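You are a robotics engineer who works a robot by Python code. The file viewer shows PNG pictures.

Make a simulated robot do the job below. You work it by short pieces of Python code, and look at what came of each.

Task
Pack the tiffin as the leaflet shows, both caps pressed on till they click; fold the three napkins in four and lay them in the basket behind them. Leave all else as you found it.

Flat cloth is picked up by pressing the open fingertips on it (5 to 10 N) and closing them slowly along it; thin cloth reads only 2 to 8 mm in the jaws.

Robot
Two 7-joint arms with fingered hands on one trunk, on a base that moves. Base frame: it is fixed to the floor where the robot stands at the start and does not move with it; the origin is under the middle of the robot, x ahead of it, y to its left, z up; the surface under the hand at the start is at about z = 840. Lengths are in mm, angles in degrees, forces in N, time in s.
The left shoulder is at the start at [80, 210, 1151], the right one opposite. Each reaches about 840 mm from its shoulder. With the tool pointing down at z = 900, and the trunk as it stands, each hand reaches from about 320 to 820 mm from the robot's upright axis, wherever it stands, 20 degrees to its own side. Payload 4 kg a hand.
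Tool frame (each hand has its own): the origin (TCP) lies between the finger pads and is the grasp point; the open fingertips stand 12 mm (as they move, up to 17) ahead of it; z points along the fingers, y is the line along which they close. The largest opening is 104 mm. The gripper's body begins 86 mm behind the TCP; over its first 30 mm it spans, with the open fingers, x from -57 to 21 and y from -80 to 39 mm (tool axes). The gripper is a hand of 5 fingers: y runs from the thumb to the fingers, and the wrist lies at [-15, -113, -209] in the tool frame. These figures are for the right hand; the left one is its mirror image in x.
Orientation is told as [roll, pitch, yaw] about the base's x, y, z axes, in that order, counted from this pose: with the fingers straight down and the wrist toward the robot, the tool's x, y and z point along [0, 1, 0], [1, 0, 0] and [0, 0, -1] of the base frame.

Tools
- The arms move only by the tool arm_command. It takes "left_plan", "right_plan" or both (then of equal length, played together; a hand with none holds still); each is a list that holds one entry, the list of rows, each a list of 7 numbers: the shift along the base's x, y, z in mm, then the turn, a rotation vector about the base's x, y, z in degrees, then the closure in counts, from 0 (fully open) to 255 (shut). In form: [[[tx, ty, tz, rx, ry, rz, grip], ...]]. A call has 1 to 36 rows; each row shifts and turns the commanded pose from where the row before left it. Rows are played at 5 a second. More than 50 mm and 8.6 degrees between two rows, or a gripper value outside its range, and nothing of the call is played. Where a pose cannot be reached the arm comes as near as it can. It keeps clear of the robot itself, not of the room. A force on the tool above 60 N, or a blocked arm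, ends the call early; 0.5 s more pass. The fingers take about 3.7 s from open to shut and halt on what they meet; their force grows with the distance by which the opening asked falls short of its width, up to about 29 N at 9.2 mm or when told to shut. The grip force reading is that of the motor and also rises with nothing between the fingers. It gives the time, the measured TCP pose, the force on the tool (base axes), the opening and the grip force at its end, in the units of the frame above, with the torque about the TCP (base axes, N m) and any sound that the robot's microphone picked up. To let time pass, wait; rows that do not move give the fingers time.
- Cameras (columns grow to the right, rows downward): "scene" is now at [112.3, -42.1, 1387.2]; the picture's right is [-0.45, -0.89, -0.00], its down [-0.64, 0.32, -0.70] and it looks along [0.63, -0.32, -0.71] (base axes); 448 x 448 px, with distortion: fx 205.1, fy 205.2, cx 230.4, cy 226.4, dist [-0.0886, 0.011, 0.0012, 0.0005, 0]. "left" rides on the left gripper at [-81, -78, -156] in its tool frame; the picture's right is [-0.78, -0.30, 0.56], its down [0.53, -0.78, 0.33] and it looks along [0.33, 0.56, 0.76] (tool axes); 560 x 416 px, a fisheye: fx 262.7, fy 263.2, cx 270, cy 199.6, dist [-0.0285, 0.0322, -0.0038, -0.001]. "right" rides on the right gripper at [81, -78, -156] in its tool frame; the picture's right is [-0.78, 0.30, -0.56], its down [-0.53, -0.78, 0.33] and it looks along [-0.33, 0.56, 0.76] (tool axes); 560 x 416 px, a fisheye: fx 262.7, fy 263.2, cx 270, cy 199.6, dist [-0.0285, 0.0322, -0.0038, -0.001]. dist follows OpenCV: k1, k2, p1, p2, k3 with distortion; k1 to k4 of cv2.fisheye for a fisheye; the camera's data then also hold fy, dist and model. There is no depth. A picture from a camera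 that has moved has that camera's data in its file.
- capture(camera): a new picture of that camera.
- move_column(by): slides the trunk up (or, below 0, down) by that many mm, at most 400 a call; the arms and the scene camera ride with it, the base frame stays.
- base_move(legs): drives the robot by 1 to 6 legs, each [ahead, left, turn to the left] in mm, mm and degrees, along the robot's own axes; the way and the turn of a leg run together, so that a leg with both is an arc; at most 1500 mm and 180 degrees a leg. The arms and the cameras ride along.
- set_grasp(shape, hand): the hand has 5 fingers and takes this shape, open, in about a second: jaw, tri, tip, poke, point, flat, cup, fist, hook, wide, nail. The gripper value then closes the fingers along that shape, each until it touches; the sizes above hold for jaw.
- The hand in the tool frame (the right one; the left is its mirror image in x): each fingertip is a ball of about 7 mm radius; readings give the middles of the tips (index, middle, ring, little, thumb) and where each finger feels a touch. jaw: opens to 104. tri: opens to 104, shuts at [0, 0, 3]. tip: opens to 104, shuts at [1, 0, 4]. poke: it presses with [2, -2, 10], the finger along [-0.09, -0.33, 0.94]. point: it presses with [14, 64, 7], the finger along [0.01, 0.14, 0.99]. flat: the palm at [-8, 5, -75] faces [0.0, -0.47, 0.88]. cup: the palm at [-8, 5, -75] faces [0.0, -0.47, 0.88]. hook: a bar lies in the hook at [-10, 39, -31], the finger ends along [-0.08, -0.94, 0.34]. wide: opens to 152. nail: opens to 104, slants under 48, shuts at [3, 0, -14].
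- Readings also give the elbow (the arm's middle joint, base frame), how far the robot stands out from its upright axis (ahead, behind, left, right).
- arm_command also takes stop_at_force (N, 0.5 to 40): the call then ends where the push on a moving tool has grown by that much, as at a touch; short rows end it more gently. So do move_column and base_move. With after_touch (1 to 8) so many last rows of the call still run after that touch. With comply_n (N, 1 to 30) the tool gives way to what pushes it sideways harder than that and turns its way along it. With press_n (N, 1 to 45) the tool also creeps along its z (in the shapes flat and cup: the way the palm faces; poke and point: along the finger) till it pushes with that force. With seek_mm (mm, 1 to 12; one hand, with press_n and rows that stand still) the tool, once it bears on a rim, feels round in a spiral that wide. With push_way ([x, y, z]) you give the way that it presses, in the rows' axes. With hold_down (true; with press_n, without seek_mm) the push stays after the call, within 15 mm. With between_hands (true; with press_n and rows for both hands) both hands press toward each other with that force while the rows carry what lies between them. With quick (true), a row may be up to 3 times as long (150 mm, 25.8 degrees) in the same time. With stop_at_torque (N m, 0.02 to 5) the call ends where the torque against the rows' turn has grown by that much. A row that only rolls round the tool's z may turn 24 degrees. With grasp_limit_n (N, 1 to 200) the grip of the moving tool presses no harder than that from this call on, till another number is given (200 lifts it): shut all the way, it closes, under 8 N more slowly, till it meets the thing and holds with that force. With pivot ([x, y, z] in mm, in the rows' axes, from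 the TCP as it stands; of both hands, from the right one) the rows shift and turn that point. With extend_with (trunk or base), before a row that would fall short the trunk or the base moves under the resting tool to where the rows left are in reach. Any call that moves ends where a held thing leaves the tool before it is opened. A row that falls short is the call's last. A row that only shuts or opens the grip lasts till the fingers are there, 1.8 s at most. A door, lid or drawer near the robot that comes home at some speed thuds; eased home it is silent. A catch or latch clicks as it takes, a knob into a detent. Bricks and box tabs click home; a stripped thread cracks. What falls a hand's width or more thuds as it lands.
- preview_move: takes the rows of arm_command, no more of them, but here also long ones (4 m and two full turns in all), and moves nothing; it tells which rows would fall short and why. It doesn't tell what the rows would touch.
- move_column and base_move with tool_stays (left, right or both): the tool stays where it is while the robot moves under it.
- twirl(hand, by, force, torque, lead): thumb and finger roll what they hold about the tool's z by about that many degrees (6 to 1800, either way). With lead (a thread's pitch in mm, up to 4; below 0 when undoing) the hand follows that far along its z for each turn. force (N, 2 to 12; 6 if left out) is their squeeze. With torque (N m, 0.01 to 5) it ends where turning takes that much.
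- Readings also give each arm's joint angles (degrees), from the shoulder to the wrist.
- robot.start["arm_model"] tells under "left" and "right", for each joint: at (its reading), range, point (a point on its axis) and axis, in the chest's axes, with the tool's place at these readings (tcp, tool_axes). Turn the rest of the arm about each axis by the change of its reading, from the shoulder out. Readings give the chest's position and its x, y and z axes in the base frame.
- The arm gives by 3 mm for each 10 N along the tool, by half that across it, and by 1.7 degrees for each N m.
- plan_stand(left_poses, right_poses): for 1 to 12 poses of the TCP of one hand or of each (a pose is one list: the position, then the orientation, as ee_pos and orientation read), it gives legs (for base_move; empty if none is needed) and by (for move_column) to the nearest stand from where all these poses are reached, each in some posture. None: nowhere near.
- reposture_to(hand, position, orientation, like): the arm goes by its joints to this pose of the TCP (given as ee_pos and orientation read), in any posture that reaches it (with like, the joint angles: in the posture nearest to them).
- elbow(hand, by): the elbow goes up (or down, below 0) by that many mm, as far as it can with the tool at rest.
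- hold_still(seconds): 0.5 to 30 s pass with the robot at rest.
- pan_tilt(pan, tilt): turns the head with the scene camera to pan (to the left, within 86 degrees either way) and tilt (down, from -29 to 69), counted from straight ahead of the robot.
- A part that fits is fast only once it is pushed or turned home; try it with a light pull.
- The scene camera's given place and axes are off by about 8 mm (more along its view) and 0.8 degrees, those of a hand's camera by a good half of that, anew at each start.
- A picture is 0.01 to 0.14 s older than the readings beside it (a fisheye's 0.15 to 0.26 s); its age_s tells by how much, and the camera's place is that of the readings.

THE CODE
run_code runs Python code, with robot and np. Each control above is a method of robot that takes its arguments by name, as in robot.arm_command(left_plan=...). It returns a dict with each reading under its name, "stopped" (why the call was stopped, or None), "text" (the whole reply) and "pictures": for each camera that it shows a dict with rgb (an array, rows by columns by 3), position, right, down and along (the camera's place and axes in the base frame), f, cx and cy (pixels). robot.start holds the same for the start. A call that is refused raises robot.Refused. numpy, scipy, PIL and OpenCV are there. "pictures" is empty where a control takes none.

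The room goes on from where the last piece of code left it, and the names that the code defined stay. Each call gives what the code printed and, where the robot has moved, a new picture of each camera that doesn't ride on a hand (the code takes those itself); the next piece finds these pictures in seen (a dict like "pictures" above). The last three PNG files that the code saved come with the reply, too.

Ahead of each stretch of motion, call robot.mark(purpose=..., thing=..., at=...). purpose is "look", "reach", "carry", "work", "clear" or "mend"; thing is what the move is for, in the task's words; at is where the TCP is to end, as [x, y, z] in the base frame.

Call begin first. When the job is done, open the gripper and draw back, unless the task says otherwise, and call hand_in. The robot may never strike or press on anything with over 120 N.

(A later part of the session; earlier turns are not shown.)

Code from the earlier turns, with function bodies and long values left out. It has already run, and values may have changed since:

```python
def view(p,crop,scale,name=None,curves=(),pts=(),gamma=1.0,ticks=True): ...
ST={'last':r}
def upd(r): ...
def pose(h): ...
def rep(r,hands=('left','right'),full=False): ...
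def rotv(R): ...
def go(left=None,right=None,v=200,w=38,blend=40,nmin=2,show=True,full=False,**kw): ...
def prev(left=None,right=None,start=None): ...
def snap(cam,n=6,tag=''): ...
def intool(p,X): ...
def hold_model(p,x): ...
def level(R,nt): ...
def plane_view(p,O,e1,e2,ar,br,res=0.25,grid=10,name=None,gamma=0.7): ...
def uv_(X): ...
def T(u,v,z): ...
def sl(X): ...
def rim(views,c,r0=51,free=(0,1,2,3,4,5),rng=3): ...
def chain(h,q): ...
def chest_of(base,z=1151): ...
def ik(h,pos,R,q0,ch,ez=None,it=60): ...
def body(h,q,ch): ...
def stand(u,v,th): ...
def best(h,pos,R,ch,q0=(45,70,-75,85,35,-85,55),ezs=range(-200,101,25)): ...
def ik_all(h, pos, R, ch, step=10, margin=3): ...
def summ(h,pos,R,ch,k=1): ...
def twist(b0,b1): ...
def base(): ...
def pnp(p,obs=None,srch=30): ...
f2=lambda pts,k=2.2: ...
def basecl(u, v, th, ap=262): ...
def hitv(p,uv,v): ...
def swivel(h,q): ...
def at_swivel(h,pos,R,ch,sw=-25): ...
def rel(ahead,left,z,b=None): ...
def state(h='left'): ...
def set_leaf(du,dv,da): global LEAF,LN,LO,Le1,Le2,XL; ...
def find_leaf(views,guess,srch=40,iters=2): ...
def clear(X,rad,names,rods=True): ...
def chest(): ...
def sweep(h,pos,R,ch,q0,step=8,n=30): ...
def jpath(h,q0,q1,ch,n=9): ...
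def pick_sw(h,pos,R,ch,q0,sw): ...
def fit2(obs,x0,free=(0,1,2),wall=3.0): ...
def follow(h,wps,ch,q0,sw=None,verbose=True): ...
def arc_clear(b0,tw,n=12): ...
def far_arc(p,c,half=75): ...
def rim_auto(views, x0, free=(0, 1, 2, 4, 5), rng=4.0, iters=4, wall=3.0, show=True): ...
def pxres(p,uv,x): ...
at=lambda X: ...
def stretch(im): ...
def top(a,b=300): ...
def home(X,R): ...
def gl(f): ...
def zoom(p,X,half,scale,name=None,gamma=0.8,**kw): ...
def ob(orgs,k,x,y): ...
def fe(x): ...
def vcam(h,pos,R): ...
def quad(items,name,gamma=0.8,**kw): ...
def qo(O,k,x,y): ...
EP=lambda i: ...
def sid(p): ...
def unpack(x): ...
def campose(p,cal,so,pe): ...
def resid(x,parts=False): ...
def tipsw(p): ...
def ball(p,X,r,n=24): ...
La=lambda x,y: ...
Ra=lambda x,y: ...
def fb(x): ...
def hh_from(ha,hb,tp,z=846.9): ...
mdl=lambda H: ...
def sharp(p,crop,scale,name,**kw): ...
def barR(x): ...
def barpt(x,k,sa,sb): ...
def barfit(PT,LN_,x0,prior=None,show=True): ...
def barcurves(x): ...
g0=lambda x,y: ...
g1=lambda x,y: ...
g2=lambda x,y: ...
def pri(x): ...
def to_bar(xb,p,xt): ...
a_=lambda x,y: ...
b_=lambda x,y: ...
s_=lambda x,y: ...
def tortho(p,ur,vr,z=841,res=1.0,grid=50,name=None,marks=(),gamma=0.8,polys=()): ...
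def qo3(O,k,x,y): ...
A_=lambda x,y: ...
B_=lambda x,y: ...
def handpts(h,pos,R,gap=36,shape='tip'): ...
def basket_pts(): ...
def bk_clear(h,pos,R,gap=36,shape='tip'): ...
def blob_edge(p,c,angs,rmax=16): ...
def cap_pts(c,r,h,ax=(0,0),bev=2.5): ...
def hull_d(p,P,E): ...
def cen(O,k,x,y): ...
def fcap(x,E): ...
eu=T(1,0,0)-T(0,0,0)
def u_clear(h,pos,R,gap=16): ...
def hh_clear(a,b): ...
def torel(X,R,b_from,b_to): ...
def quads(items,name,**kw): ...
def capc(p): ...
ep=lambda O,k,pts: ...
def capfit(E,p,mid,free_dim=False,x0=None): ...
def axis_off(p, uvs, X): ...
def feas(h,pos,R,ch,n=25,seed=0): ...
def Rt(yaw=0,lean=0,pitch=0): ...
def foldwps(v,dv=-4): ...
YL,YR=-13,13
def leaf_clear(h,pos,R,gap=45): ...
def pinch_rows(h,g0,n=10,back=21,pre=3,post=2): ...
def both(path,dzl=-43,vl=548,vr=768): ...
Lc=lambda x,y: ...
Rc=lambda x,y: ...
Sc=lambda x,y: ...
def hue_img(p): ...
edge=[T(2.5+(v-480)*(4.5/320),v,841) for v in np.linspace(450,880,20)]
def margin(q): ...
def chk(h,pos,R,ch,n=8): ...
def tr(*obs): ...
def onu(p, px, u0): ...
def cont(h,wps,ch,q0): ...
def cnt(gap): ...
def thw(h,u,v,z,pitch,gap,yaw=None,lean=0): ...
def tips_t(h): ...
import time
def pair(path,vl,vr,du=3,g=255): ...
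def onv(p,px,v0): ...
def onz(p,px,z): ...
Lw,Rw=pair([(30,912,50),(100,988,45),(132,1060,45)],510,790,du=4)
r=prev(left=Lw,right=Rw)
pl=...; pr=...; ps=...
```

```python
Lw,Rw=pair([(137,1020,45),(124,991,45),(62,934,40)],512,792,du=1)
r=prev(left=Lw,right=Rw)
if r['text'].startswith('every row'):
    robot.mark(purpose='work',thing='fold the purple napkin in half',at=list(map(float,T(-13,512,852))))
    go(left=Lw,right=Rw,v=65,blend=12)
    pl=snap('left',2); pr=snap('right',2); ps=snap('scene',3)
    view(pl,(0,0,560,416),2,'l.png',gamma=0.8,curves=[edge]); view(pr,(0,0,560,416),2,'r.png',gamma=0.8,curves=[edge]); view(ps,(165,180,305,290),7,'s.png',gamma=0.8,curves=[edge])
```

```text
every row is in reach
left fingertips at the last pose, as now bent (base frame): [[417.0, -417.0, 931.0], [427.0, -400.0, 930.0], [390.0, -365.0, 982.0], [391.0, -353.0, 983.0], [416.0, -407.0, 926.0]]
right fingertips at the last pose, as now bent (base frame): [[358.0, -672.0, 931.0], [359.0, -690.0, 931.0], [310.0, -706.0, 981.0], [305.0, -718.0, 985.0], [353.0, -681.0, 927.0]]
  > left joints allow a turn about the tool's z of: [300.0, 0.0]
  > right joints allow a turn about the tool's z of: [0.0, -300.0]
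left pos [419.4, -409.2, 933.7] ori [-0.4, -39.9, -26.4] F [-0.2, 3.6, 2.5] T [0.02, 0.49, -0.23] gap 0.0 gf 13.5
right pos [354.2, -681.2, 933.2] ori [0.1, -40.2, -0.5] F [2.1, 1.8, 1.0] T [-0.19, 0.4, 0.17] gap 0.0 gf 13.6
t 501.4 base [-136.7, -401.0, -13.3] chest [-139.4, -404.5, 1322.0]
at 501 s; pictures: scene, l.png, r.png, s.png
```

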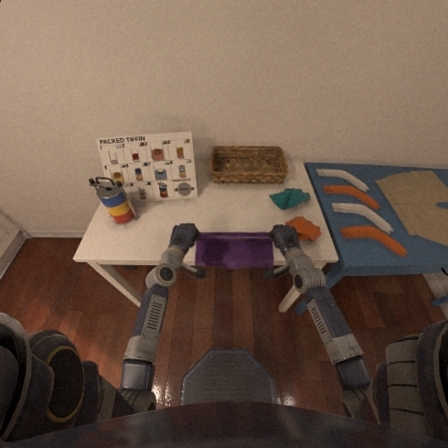

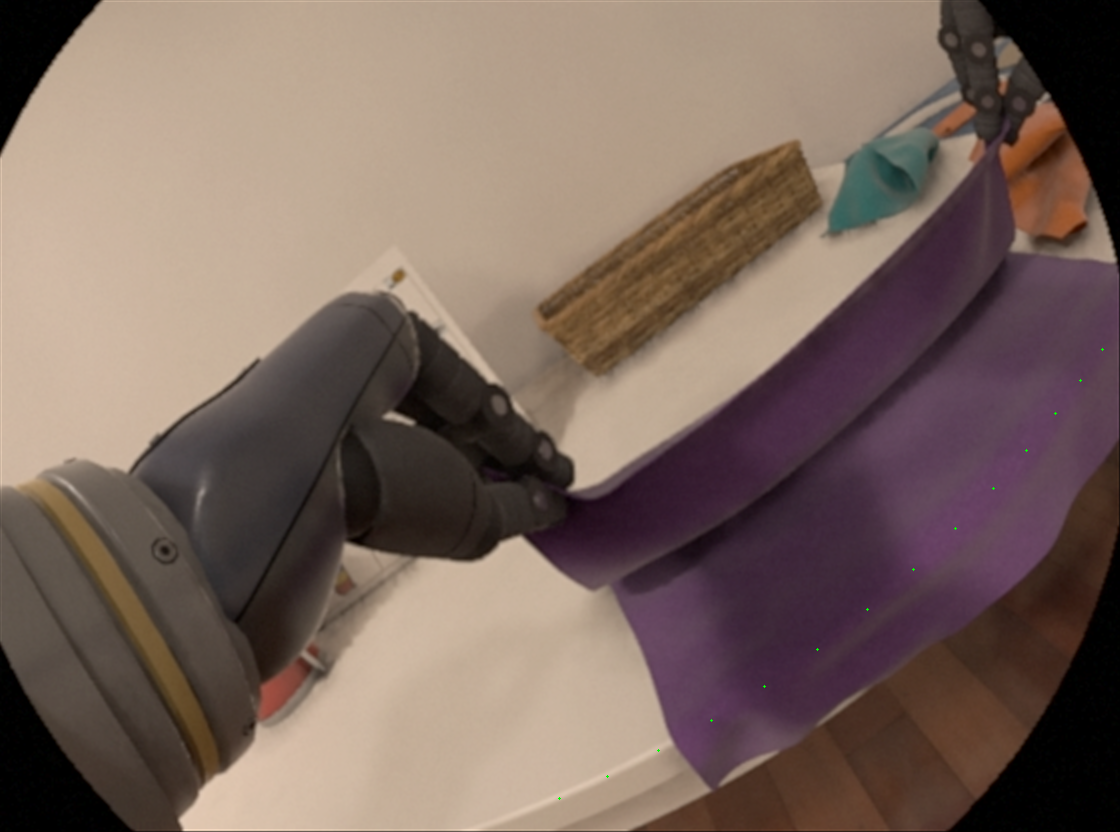

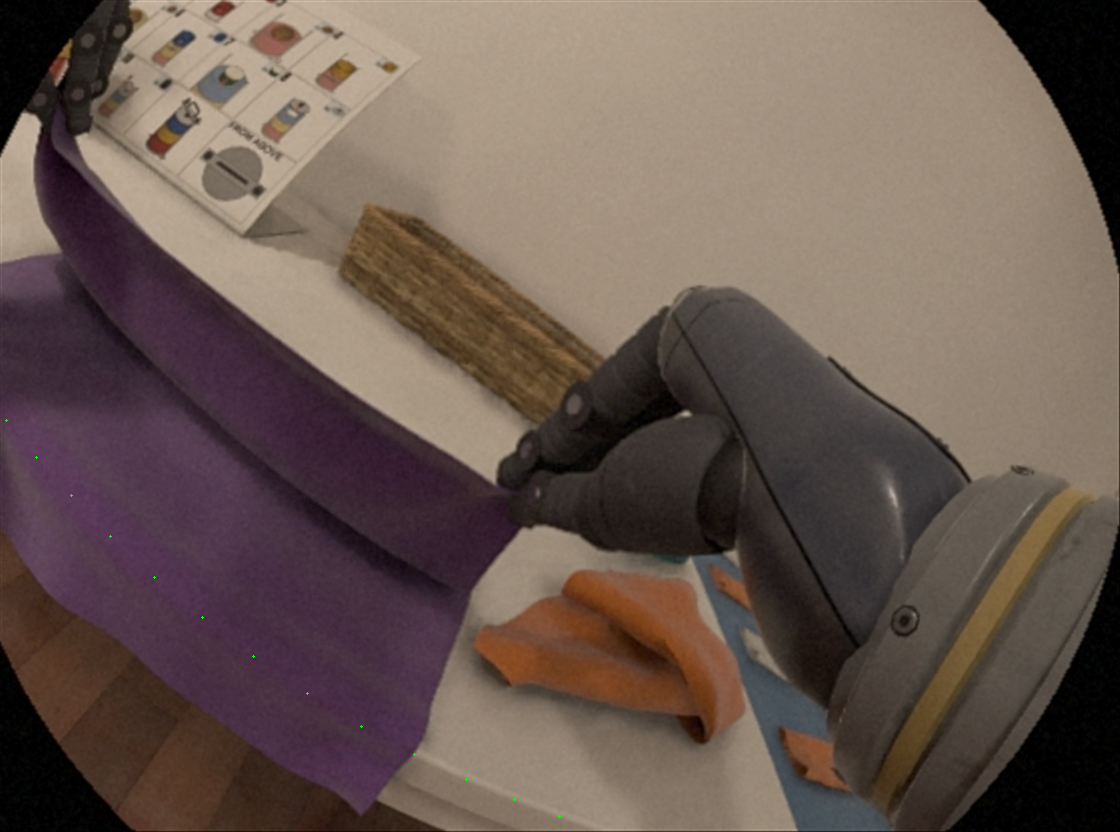

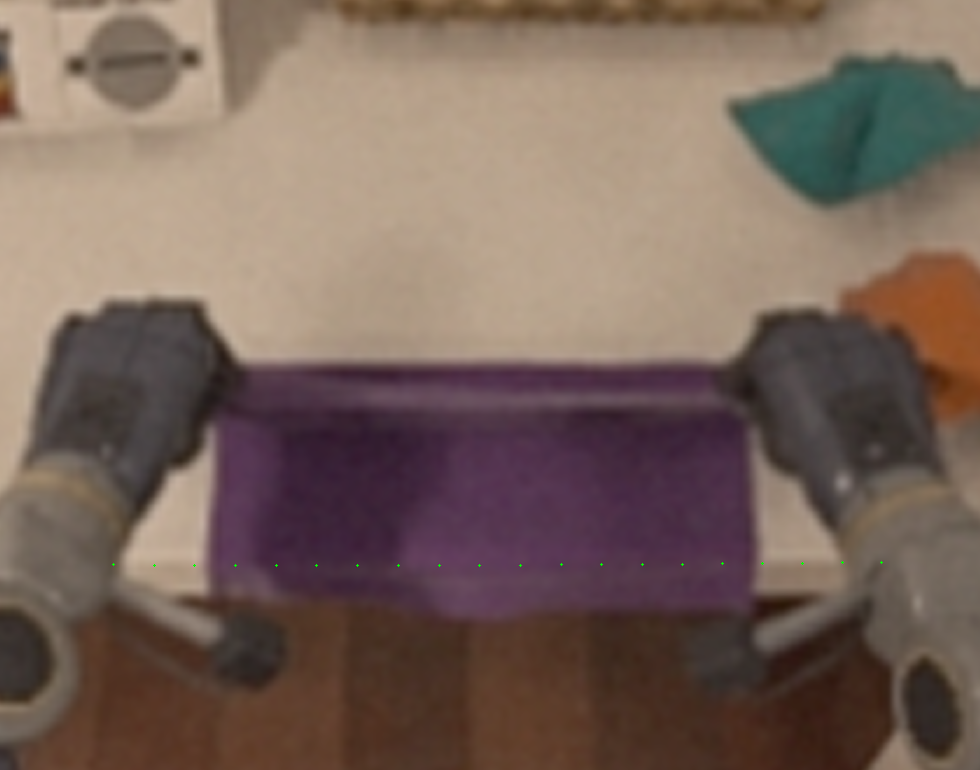

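```python
print('L side',onz(pl,(671/2,740/2),844),onz(pl,(650/2,668/2),844),onz(pl,(615/2,595/2),844))
print('R side',onz(pr,(421/2,745/2),844),onz(pr,(444/2,675/2),844),onz(pr,(470/2,600/2),844))
for z in (830,820,810,800): print(z,'L',onz(pl,(715/2,788/2),z),'R',onz(pr,(363/2,815/2),z),'mid L',onz(pl,(1030/2,572/2),z),'mid R',onz(pr,(55/2,598/2),z))
print('fold',[onz(ps,(165+x/7,180+y/7),860) for x,y in ((260,366),(470,365),(700,363))])
```

```text
L side [  1.9 502.3 844. ] [ 41.7 503.  844. ] [101.2 497.2 844. ]
R side [ 10.6 812.5 844. ] [ 51.3 814.  844. ] [110.2 817.  844. ]
830 L [-18.  507.6 830. ] R [-21.2 804.3 830. ] mid L [-26.8 639.1 830. ] mid R [-24.5 677.9 830. ]
820 L [-12.4 504.7 820. ] R [-16.1 807.5 820. ] mid L [-21.6 643.9 820. ] mid R [-19.6 673.7 820. ]
810 L [ -6.7 501.8 810. ] R [-11.  810.6 810. ] mid L [-16.5 648.7 810. ] mid R [-14.8 669.5 810. ]
800 L [ -1.1 499.  800. ] R [ -5.9 813.7 800. ] mid L [-11.4 653.5 800. ] mid R [ -9.9 665.3 800. ]
fold [array([125.3, 523.3, 860. ]), array([127.8, 648.3, 860. ]), array([131.2, 786.3, 860. ])]
at 501 s; pictures: none, as the robot has not moved
```

```python
Lw=[(T(u,514,z),Rt(YL,0,p),255) for u,z,p in ((53,938,42),(0,885,52),(-21,853,57))]
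Rw=[(T(u,795,z),Rt(YR,0,p),255) for u,z,p in ((51,941,42),(-4,886,52),(-26,853,57))]
r=prev(left=Lw,right=Rw)
if r['text'].startswith('every row'):
    go(left=Lw,right=Rw,v=55,blend=10)
    pl=snap('left',2); pr=snap('right',2); ps=snap('scene',3)
    view(pl,(0,0,560,416),2,'l.png',gamma=0.8,curves=[edge]); view(pr,(0,0,560,416),2,'r.png',gamma=0.8,curves=[edge]); view(ps,(165,200,305,300),7,'s.png',gamma=0.8,curves=[edge])
```

```text
every row is in reach
left fingertips at the last pose, as now bent (base frame): [[335.0, -400.0, 851.0], [346.0, -383.0, 852.0], [296.0, -343.0, 886.0], [298.0, -330.0, 886.0], [336.0, -390.0, 845.0]]
right fingertips at the last pose, as now bent (base frame): [[271.0, -655.0, 852.0], [273.0, -673.0, 852.0], [211.0, -688.0, 885.0], [205.0, -700.0, 888.0], [268.0, -664.0, 847.0]]
  > left joints allow a turn about the tool's z of: [150.0, -120.0]
  > right joints allow a turn about the tool's z of: [0.0, -260.0]
left pos [335.9, -390.7, 853.0] ori [0.2, -56.9, -26.3] F [0.5, 3.8, 3.4] T [0.33, 0.61, -0.5] gap 0.0 gf 14.4
right pos [267.2, -663.7, 853.0] ori [-0.4, -56.8, 0.0] F [-0.5, 1.4, 1.0] T [-0.34, 0.09, 0.13] gap 0.0 gf 13.3
t 507.4 base [-136.7, -401.0, -13.3] chest [-140.0, -405.0, 1322.7]
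at 507 s; pictures: scene, l.png, r.png, s.png
```

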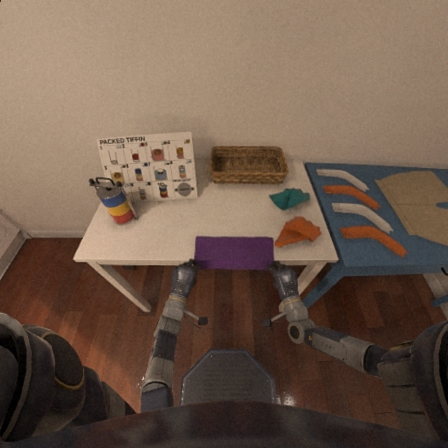

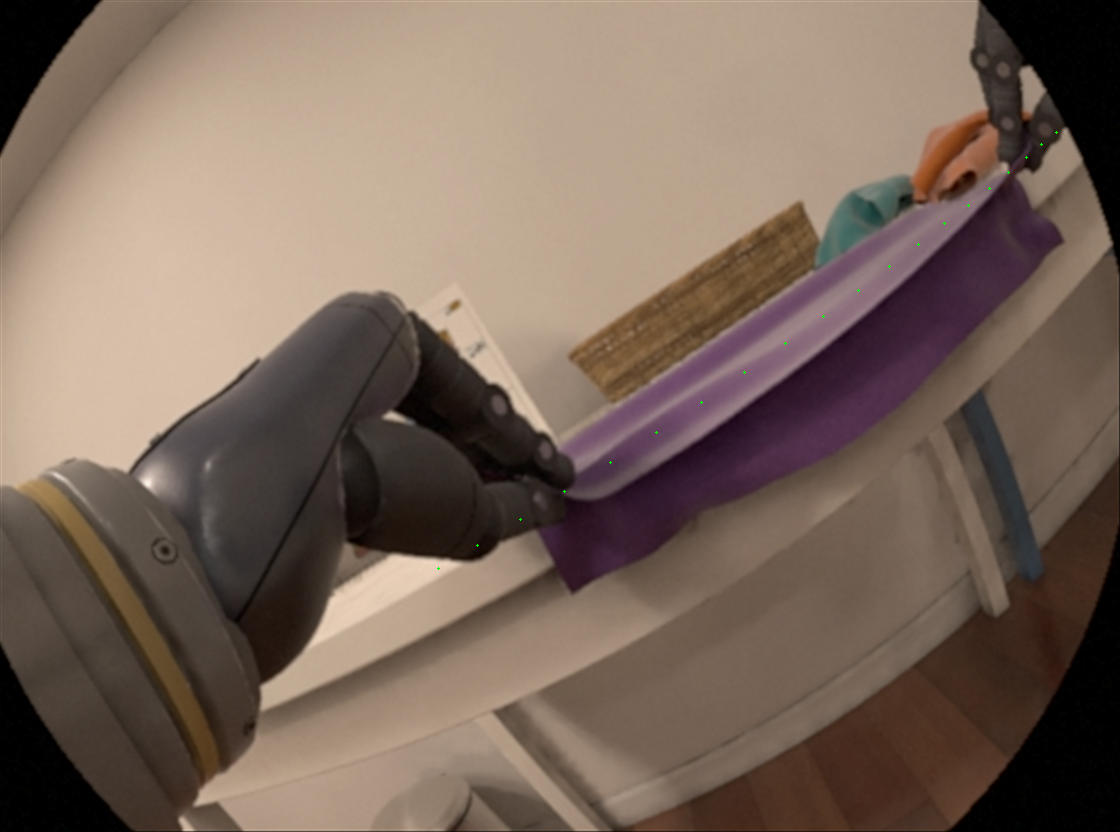

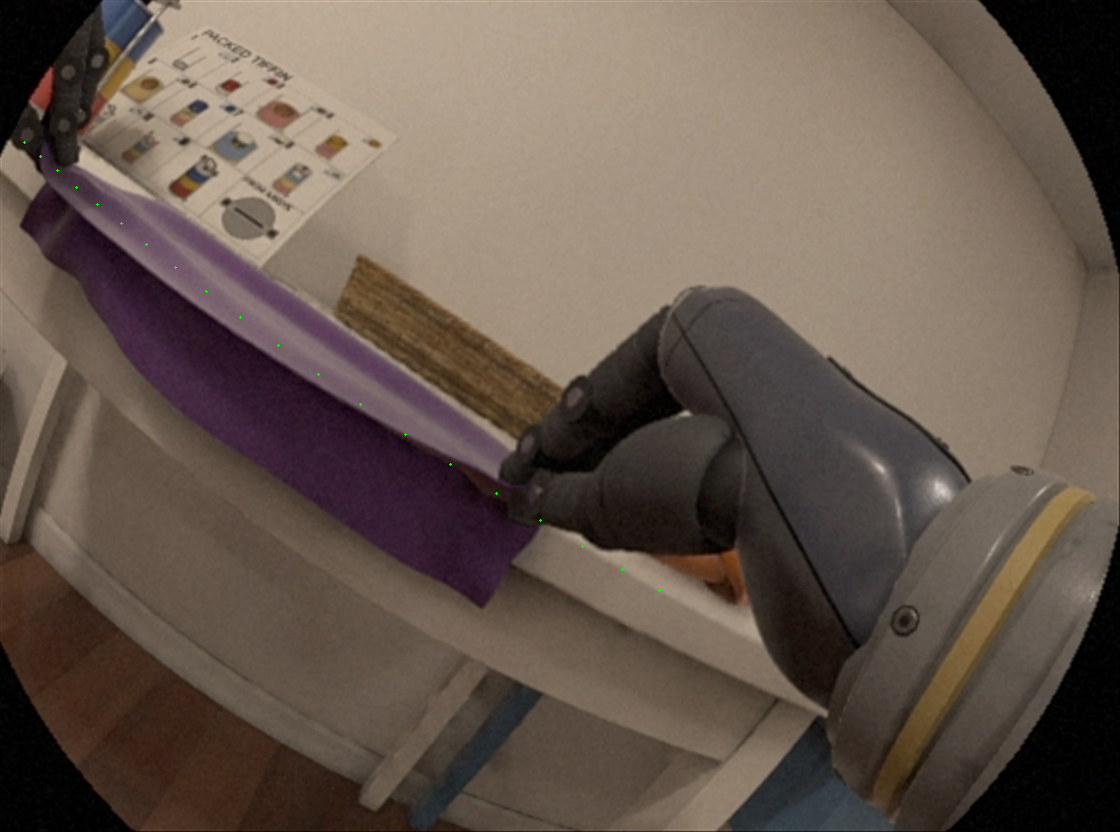

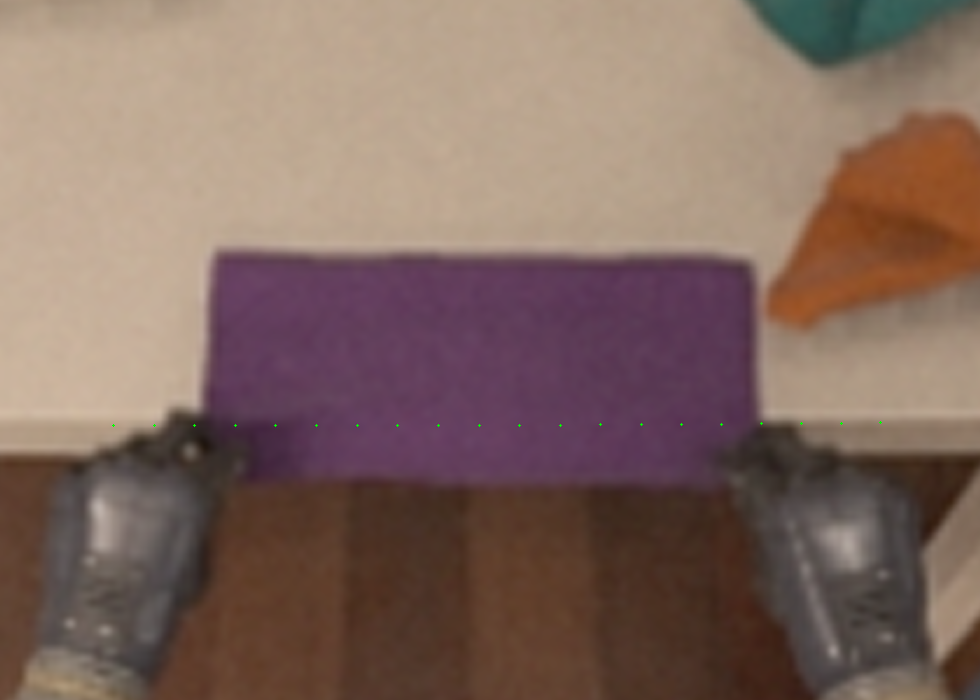

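```python
print('Lc',tr((pl,(573/2,594/2)),(pr,(20/2,227/2))))
print('Rc',tr((pl,(1064/2,241/2)),(pr,(482/2,608/2))))
print('fold',[onz(ps,(165+x/7,200+y/7),853) for x,y in ((215,253),(470,257),(752,262))])
print('top edge scene',[onz(ps,(165+x/7,200+y/7),843) for x,y in ((270,480),(470,485),(690,490))])
for u in (-5,-12,-20): print(u,'low edge',onu(pl,(830/2,456/2),u),onu(pl,(900/2,403/2),u),onu(pr,(215/2,438/2),u),onu(pr,(300/2,492/2),u))
r=ST['last']; print(r['left_joint angles'],r['right_joint angles']); print({k:v for k,v in r.items() if 'stand' in k or 'out' in k})
```

```text
Lc (array([ -3.8, 497.9, 803.7]), [array([-0.9, -1.5]), array([-0.8,  1.1])])
Rc (array([ -6.8, 809.7, 796.4]), [array([-0.9, -1. ]), array([-0.8,  1.5])])
fold [array([110.6, 497.3, 853. ]), array([109.8, 648.8, 853. ]), array([108.3, 816.8, 853. ])]
top edge scene [array([-30.9, 540.5, 843. ]), array([-32.5, 648.7, 843. ]), array([-34.6, 767.8, 843. ])]
-5 low edge [ -5.  620.3 791.7] [ -5.  661.9 790.8] [ -5.  675.9 793.6] [ -5.  720.6 797.4]
-12 low edge [-12.  618.2 794.3] [-12.  658.3 793.4] [-12.  678.7 796.4] [-12.  721.8 800.1]
-20 low edge [-20.  615.8 797.3] [-20.  654.3 796.4] [-20.  681.8 799.5] [-20.  723.2 803. ]
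[42.1, -18.6, -26.0, 67.8, 137.1, -47.8, -155.1] [83.8, 33.6, -146.7, 68.4, -112.8, -59.4, 153.6]
{"left joints allow a turn about the tool's z of": [150.0, -120.0], "right joints allow a turn about the tool's z of": [0.0, -260.0], 'stands out': [480.0, 270.0, 300.0, 460.0]}
at 507 s; pictures: none, as the robot has not moved
```

```python
Lw=[(T(-25,514,843),Rt(YL,0,57),200),(T(-38,514,826),Rt(YL,0,59),180),(T(-66,514,815),Rt(YL,0,62),165)]
Rw=[(T(-30,795,843),Rt(YR,0,57),200),(T(-42,795,826),Rt(YR,0,57),180),(T(-70,797,818),Rt(YR,0,55),165)]
robot.mark(purpose='clear',thing='purple napkin',at=list(map(float,Lw[-1][0])))
r=prev(left=Lw,right=Rw)
if r['text'].startswith('every row'):
    go(left=Lw,right=Rw,v=45,blend=8,full=True)
    pl=snap('left',2); pr=snap('right',2); ps=snap('scene',3)
    view(pl,(0,0,560,416),2,'l.png',gamma=0.8,curves=[edge]); view(pr,(0,0,560,416),2,'r.png',gamma=0.8,curves=[edge]); view(ps,(165,200,305,300),7,'s.png',gamma=0.8,curves=[edge])
```

```text
right hand would fall short: row 2, 3 (row 2: joint 3 at its end (1 is at the shoulder); short by 14.0 mm and 0.0 degrees; another posture of the arm reaches the last pose; with extend_with the robot looks for a place from which the rows are in reach)
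left fingertips at the last pose, as now bent (base frame): [[292.0, -390.0, 814.0], [303.0, -373.0, 814.0], [251.0, -331.0, 842.0], [253.0, -318.0, 842.0], [294.0, -381.0, 807.0]]
right fingertips at the last pose, as now bent (base frame): [[229.0, -647.0, 817.0], [229.0, -664.0, 817.0], [168.0, -680.0, 852.0], [163.0, -692.0, 854.0], [225.0, -656.0, 812.0]]
at 507 s; pictures: scene
```

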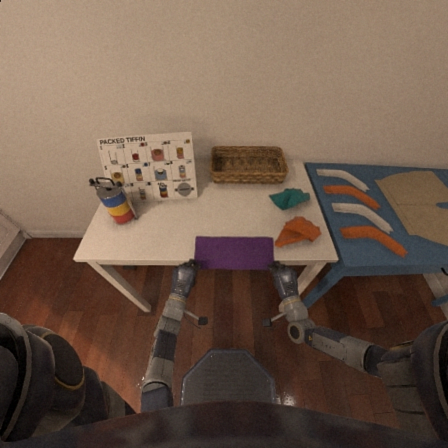

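```python
Rw=[(T(-30,795,846),Rt(YR,0,52),200),(T(-44,795,836),Rt(YR,0,46),180),(T(-70,797,838),Rt(YR,0,40),165)]
Rw2=[(T(-60,790,900),Rt(25,0,30),130),(T(50,700,950),Rt(70,0,10),110),(T(92,655,890),Rt(90,0,0),110),(T(92,655,850),Rt(90,0,0),110)]
r=prev(right=Rw); r=prev(right=Rw+Rw2)
for bu,bv,th in ((-480,633,0),(-420,633,0)):
  for z in (1322,1250,1180):
    ch=chest_of(stand(bu,bv,th),z)
    print(bu,z,[chk('right',T(92,655,850),Rt(y,l,0),ch,6) for y,l in ((90,0),(90,15),(90,-15),(75,0))])
print(np.round(Rt(90,15,0),2), np.round(eu,2))
```

```text
right hand would fall short: row 2, 3 (row 2: joint 3 at its end (1 is at the shoulder); short by 19.0 mm and 6.0 degrees; another posture of the arm reaches the last pose; with extend_with the robot looks for a place from which the rows are in reach)
right fingertips at the last pose, as now bent (base frame): [[228.0, -647.0, 836.0], [229.0, -664.0, 835.0], [179.0, -680.0, 885.0], [174.0, -692.0, 889.0], [223.0, -656.0, 832.0]]
right hand would fall short: row 2, 3, 4 (row 2: joint 3 at its end (1 is at the shoulder); short by 19.0 mm and 6.0 degrees; another posture of the arm reaches the last pose; with extend_with the robot looks for a place from which the rows are in reach)
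right fingertips at the last pose, as now bent (base frame): [[407.0, -551.0, 846.0], [424.0, -555.0, 845.0], [438.0, -564.0, 915.0], [450.0, -568.0, 921.0], [414.0, -559.0, 846.0]]
-480 1322 [24, None, 47, 38]
-480 1250 [40, None, 59, 51]
-480 1180 [47, 21, 52, 48]
-420 1322 [49, 25, 65, 59]
-420 1250 [47, 41, 60, 55]
-420 1180 [46, 43, 52, 47]
[[-0.9  0.2 -0.2]
 [ 0.2  1.   0.1]
 [ 0.3  0.  -1. ]] [ 1.  -0.2  0. ]
at 507 s; pictures: scene
```

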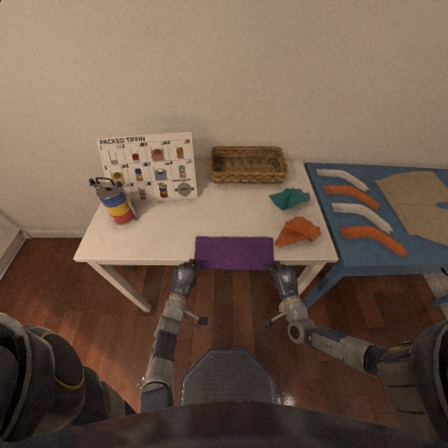

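```python
for nm,Rw in (('a',[(T(-27,797,846),Rt(YR,0,57),200),(T(-29,815,836),Rt(YR,0,57),180),(T(-32,845,836),Rt(YR,0,57),165)]),
              ('b',[(T(-28,797,846),Rt(15,0,57),200),(T(-34,812,836),Rt(22,0,57),180),(T(-45,835,836),Rt(30,0,57),165)]),
              ('c',[(T(-28,797,846),Rt(15,0,57),200),(T(-38,805,836),Rt(25,0,58),180),(T(-60,815,836),Rt(35,0,60),165)])):
    Rw2=[(T(-40,835,905),Rt(40,0,45),130),(T(50,720,950),Rt(70,-8,15),110),(T(92,655,890),Rt(90,-10,0),110),(T(92,655,850),Rt(90,-10,0),110)]
    print(nm); r=prev(right=Rw+Rw2)
print(ST['last']['right_elbow'],uv_(ST['last']['right_elbow']),uv_(ST['last']['left_elbow']))
```

```text
a
right hand would fall short: row 4, 5, 6, 7 (row 4: joint 3, 7 at its end (1 is at the shoulder); short by 25.0 mm and 10.0 degrees; another posture of the arm reaches the last pose; with extend_with the robot looks for a place from which the rows are in reach)
right fingertips at the last pose, as now bent (base frame): [[408.0, -551.0, 845.0], [425.0, -555.0, 847.0], [427.0, -561.0, 918.0], [437.0, -565.0, 926.0], [415.0, -560.0, 846.0]]
b
right hand would fall short: row 3, 4, 5, 6, 7 (row 3: joint 3, 7 at its end (1 is at the shoulder); short by 16.0 mm and 5.0 degrees; another posture of the arm reaches the last pose; with extend_with the robot looks for a place from which the rows are in reach)
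right fingertips at the last pose, as now bent (base frame): [[408.0, -551.0, 845.0], [425.0, -555.0, 847.0], [427.0, -561.0, 918.0], [437.0, -565.0, 926.0], [415.0, -560.0, 846.0]]
c
right hand would fall short: row 3, 4, 5, 6, 7 (row 3: joint 3, 7 at its end (1 is at the shoulder); short by 21.0 mm and 9.0 degrees; another posture of the arm reaches the last pose; with extend_with the robot looks for a place from which the rows are in reach)
right fingertips at the last pose, as now bent (base frame): [[408.0, -551.0, 845.0], [425.0, -555.0, 847.0], [427.0, -561.0, 918.0], [437.0, -565.0, 926.0], [415.0, -560.0, 846.0]]
[-145.0, -804.0, 1082.0] [-394.3 1027.2 1082. ] [-493.2  495.7 1044. ]
at 507 s; pictures: scene
```

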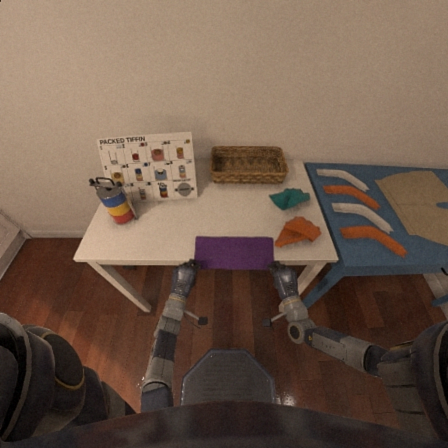

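```python
Ra=[(T(-27,797,846),Rt(YR,0,57),200),(T(-29,815,836),Rt(YR,0,57),180),(T(-32,845,836),Rt(YR,0,57),165)]
for nm,Rw2 in (('1',[(T(-25,848,900),Rt(13,0,55),130),(T(50,800,950),Rt(13,0,25),110),(T(92,700,930),Rt(55,-8,5),110),(T(92,655,890),Rt(90,-10,0),110)]),
               ('2',[(T(-20,848,900),Rt(13,0,45),130),(T(70,760,940),Rt(30,0,15),110),(T(92,655,890),Rt(90,-10,0),110)])):
    print(nm); r=robot.preview_move(right_plan=[[ [*map(float,b[0]-a[0]),*map(float,rotv(b[1]@a[1].T)),200] for a,b in zip([pose('right')]+(Ra+Rw2)[:-1],Ra+Rw2)]]); print(r['text'].split('\n')[0])
```

```text
1
every row is in reach
2
every row is in reach
at 507 s; pictures: scene
```

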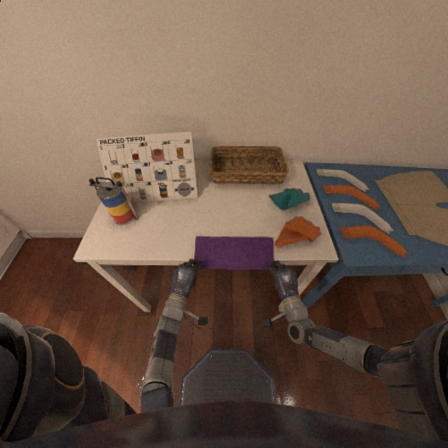

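```python
Lw=[(T(-25,514,843),Rt(YL,0,57),200),(T(-38,514,826),Rt(YL,0,59),180),(T(-66,514,815),Rt(YL,0,62),165)]
Rw=[(T(-27,797,845),Rt(YR,0,57),200),(T(-29,815,836),Rt(YR,0,57),180),(T(-32,848,836),Rt(YR,0,57),165)]
robot.mark(purpose='clear',thing='purple napkin',at=list(map(float,Lw[-1][0])))
go(left=Lw,right=Rw,v=45,blend=8,full=True)
pl=snap('left',2); pr=snap('right',2); ps=snap('scene',3)
view(pl,(0,0,560,416),2,'l.png',gamma=0.8,curves=[edge]); view(pr,(0,0,560,416),2,'r.png',gamma=0.8,curves=[edge]); view(ps,(165,200,305,300),7,'s.png',gamma=0.8,curves=[edge])
```

```text
> left joints allow a turn about the tool's z of: [40.0, -50.0]
  > right joints allow a turn about the tool's z of: [10.0, -130.0]
left pos [293.5, -380.0, 814.8] ori [0.4, -61.9, -26.8] F [0.3, 3.9, 3.3] T [0.43, 0.63, -0.33] gap 37.0 gf 0.0
   tips [[-9.1, 25.5, 3.5], [8.2, 25.4, 4.2], [24.9, -7.1, -55.0], [36.7, -7.6, -62.4], [-0.2, -25.3, 3.1]] 
    q [47.8, -17.5, -23.6, 52.2, 137.0, -67.0, -161.8] elbow [-108.0, -272.0, 1042.0]
right pos [249.0, -714.2, 836.2] ori [-0.5, -56.8, 0.0] F [0.8, 4.5, 0.9] T [-0.18, 0.26, -0.29] gap 34.9 gf 0.1
   tips [[9.4, 25.2, 4.3], [-8.5, 24.7, 3.8], [-25.2, -6.8, -56.8], [-36.2, -7.2, -61.9], [-1.3, -25.5, 3.0]] 
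    q [87.8, 35.9, -146.7, 62.3, -120.2, -61.1, 164.5] elbow [-160.0, -810.0, 1090.0]
t 510.3 base [-136.7, -401.0, -13.3] chest [-140.1, -405.0, 1322.9]
at 511 s; pictures: scene, l.png, r.png, s.png
```

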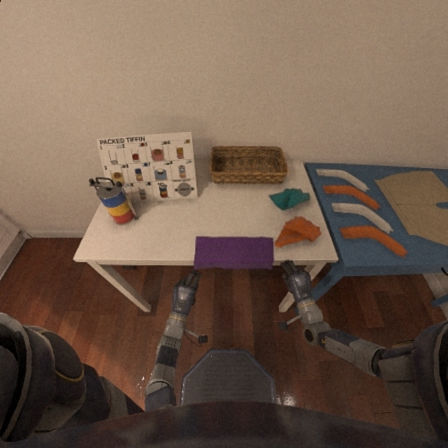

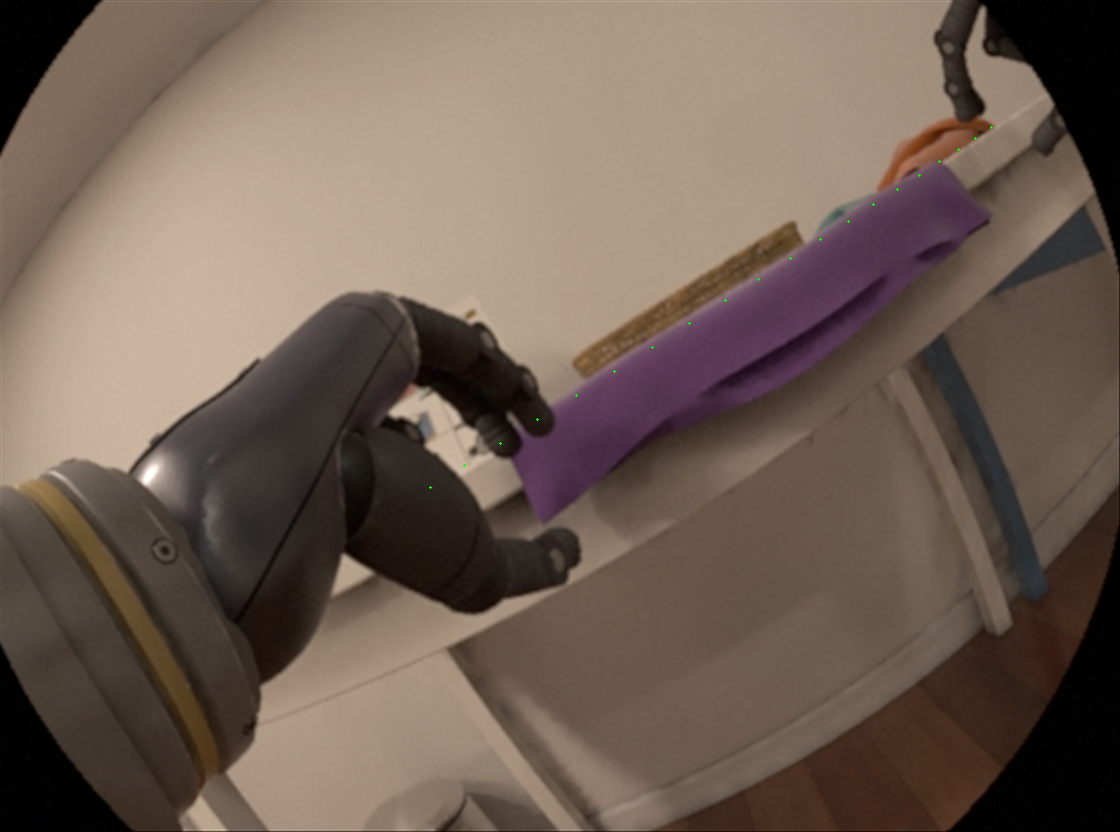

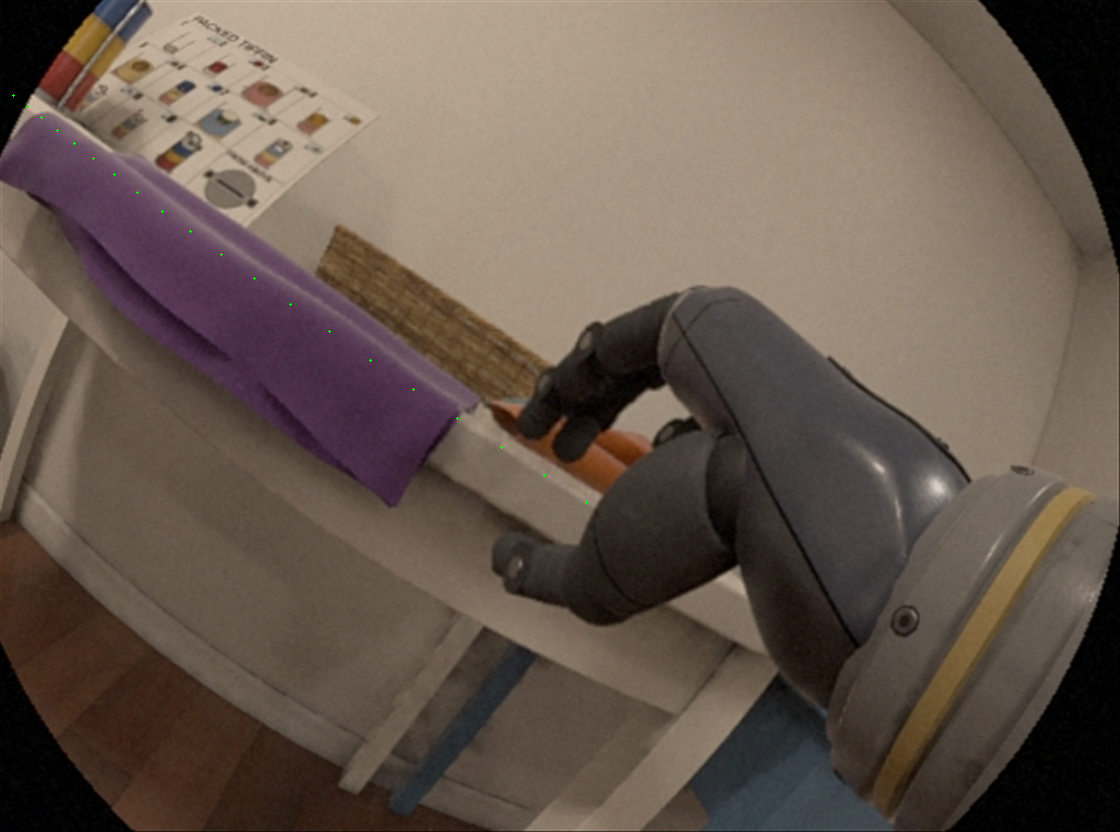

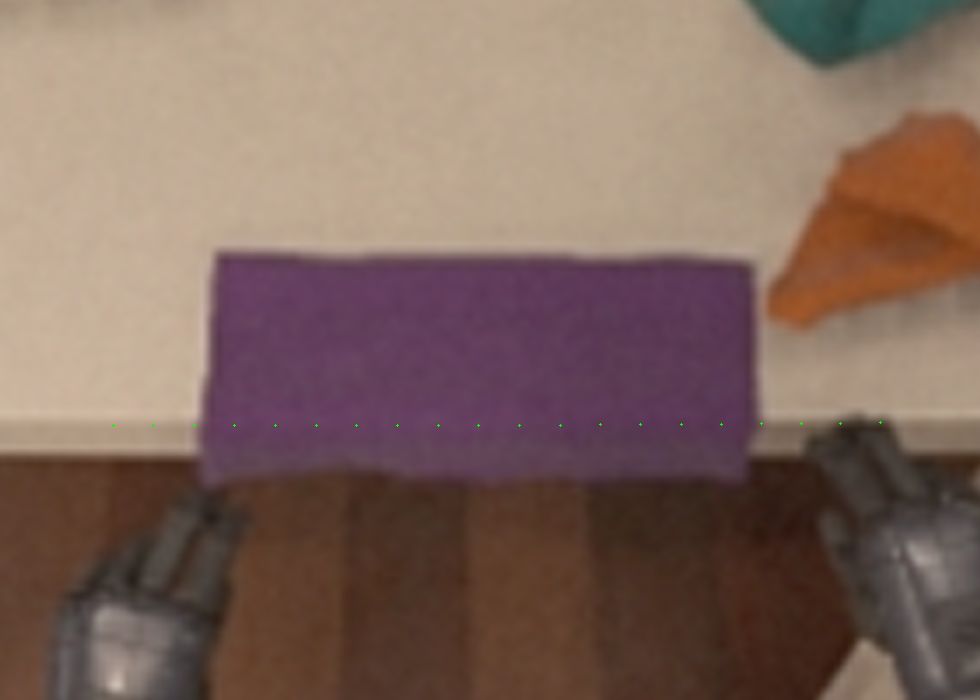

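```python
YN=-25
Lw=[thw('left',-72,600,782,68,70,yaw=-20),thw('left',-45,635,779,70,76,yaw=YN),thw('left',-1,654,779,70,76,yaw=YN)]
Rw=[(T(-22,848,900),Rt(13,0,50),140),(T(60,780,945),Rt(22,0,20),115),(T(92,690,925),Rt(65,-8,4),110),(T(92,655,885),Rt(90,-10,0),110)]
r=prev(left=Lw,right=Rw)
print(hh_clear((Lw[-1][0],Lw[-1][1]),(T(92,655,850),Rw[-1][1])), hh_clear((T(-16,654,846),Rt(YN,0,60)),(T(92,655,850),Rw[-1][1])))
for pL,yl in ((30,-25),(10,-25),(0,-35)): print(pL,yl,hh_clear((T(-16,654,1020),Rt(yl,0,pL)),(T(95,655,1000),Rt(90,-10,0))),hh_clear((T(-16,654,1020),Rt(yl,0,pL)),(T(95,655,1000),Rt(75,-20,10))))
```

```text
left hand would fall short: row 3, 4 (row 3: joint 1, 7 at its end (1 is at the shoulder); short by 31.0 mm and 0.0 degrees; another posture of the arm reaches the last pose; with extend_with the robot looks for a place from which the rows are in reach)
left fingertips at the last pose, as now bent (base frame): [[339.0, -555.0, 846.0], [349.0, -542.0, 846.0], [308.0, -487.0, 835.0], [310.0, -474.0, 837.0], [330.0, -537.0, 798.0]]
right fingertips at the last pose, as now bent (base frame): [[413.0, -528.0, 879.0], [430.0, -532.0, 882.0], [428.0, -565.0, 944.0], [437.0, -568.0, 952.0], [410.0, -580.0, 882.0]]
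57 74
30 -25 51 28
10 -25 31 13
0 -35 14 0
at 511 s; pictures: scene
```

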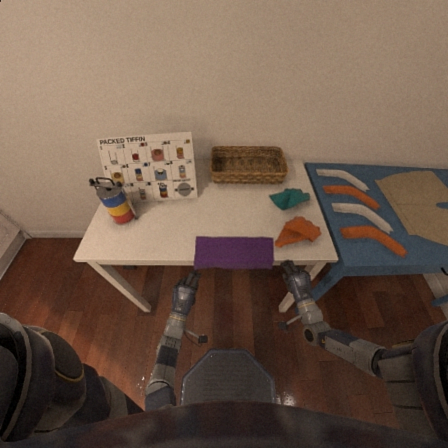

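```python
robot.mark(purpose='reach',thing='purple napkin, middle of the half-folded strip',at=list(map(float,T(-16,654,846))))
r=upd(robot.move_column(by=-110,tool_stays='both')); rep(r,['left','right'],True)
r=prev(left=Lw,right=Rw)
```

```text
> left hand out of reach, approached as far as the arm can: row 1
left pos [293.2, -380.1, 815.7] ori [0.3, -61.8, -26.9] F [-0.7, 4.7, 2.5] T [0.28, 0.49, -0.43] gap 37.0 gf 0.0
   tips [[-9.1, 25.5, 3.5], [8.2, 25.4, 4.2], [24.9, -7.1, -55.0], [36.7, -7.6, -62.4], [-0.2, -25.3, 3.1]] 
    q [44.3, -24.3, -19.3, 67.8, 132.1, -60.9, -154.6] elbow [-139.0, -285.0, 1012.0]
right pos [248.4, -714.4, 835.9] ori [-0.5, -56.8, 0.0] F [-0.5, 2.1, -0.4] T [-0.21, -0.11, 0.0] gap 34.9 gf 0.0
   tips [[9.4, 25.2, 4.3], [-8.5, 24.7, 3.8], [-25.2, -6.8, -56.8], [-36.2, -7.2, -61.9], [-1.3, -25.5, 3.0]] 
    q [98.4, 39.4, -146.7, 75.4, -125.0, -52.0, 162.0] elbow [-198.0, -811.0, 1056.0]
t 512.0 base [-136.7, -401.0, -13.3] chest [-140.4, -405.1, 1277.5]
every row is in reach
left fingertips at the last pose, as now bent (base frame): [[339.0, -555.0, 845.0], [349.0, -542.0, 845.0], [308.0, -487.0, 834.0], [310.0, -474.0, 836.0], [330.0, -537.0, 797.0]]
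right fingertips at the last pose, as now bent (base frame): [[413.0, -528.0, 880.0], [430.0, -532.0, 883.0], [428.0, -565.0, 944.0], [437.0, -568.0, 952.0], [411.0, -580.0, 882.0]]
at 512 s; pictures: scene
```

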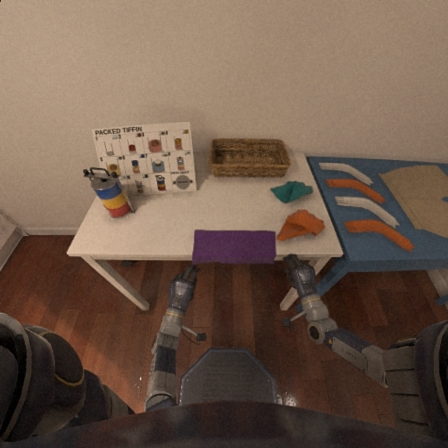

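```python
go(left=Lw,right=Rw,v=150,blend=25,full=True)
pl=snap('left',2); pr=snap('right',3); ps=snap('scene',3)
view(pl,(0,0,560,416),2,'l.png',gamma=0.8,curves=[edge]); view(pr,(0,0,560,416),2,'r.png',gamma=0.8,curves=[edge],pts=[T(92,655,848)])
tortho(pr,(-60,160),(460,860),z=848,res=0.4,grid=20,name='o.png')
print(tips_t('left'),tips_t('right'))
```

```text
> left joints allow a turn about the tool's z of: [30.0, -130.0]
  > right joints allow a turn about the tool's z of: [200.0, -50.0]
left pos [334.7, -540.7, 822.7] ori [-0.3, -70.3, -37.8] F [-1.0, 4.8, 3.4] T [0.49, 0.67, -0.28] gap 74.5 gf 0.1
   tips [[-9.1, 45.1, 4.5], [8.6, 44.9, 3.6], [24.9, -7.1, -55.0], [36.7, -7.6, -62.4], [-0.3, -46.2, 2.5]] 
    q [96.0, -20.6, -78.1, 42.1, 129.0, -67.7, -166.0] elbow [-49.0, -324.0, 999.0]
right pos [414.2, -554.2, 884.6] ori [-9.6, -0.2, 76.6] F [-2.0, 1.1, 1.7] T [-0.38, -0.18, 0.05] gap 58.1 gf 0.0
   tips [[8.8, 36.3, 3.7], [-9.8, 36.1, 3.7], [-25.2, -6.8, -56.8], [-36.2, -7.2, -61.9], [0.4, -37.6, 3.0]] 
    q [11.8, 87.5, -133.5, 55.4, -15.2, 32.9, 85.8] elbow [154.0, -767.0, 1279.0]
t 516.3 base [-136.7, -401.0, -13.3] chest [-138.4, -405.2, 1277.8]
[[ 25.2 676.3 863.7]
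 [ 31.8 659.8 863.7]
 [-27.5 614.7 834.5]
 [-29.  601.  836.5]
 [ -0.8 654.8 778.4]] [[ 83.7 618.3 879.6]
 [102.1 618.5 882.7]
 [107.2 661.7 944.8]
 [117.2 662.1 951.6]
 [ 91.9 692.2 881.4]]
at 516 s; pictures: scene, l.png, r.png, o.png
```

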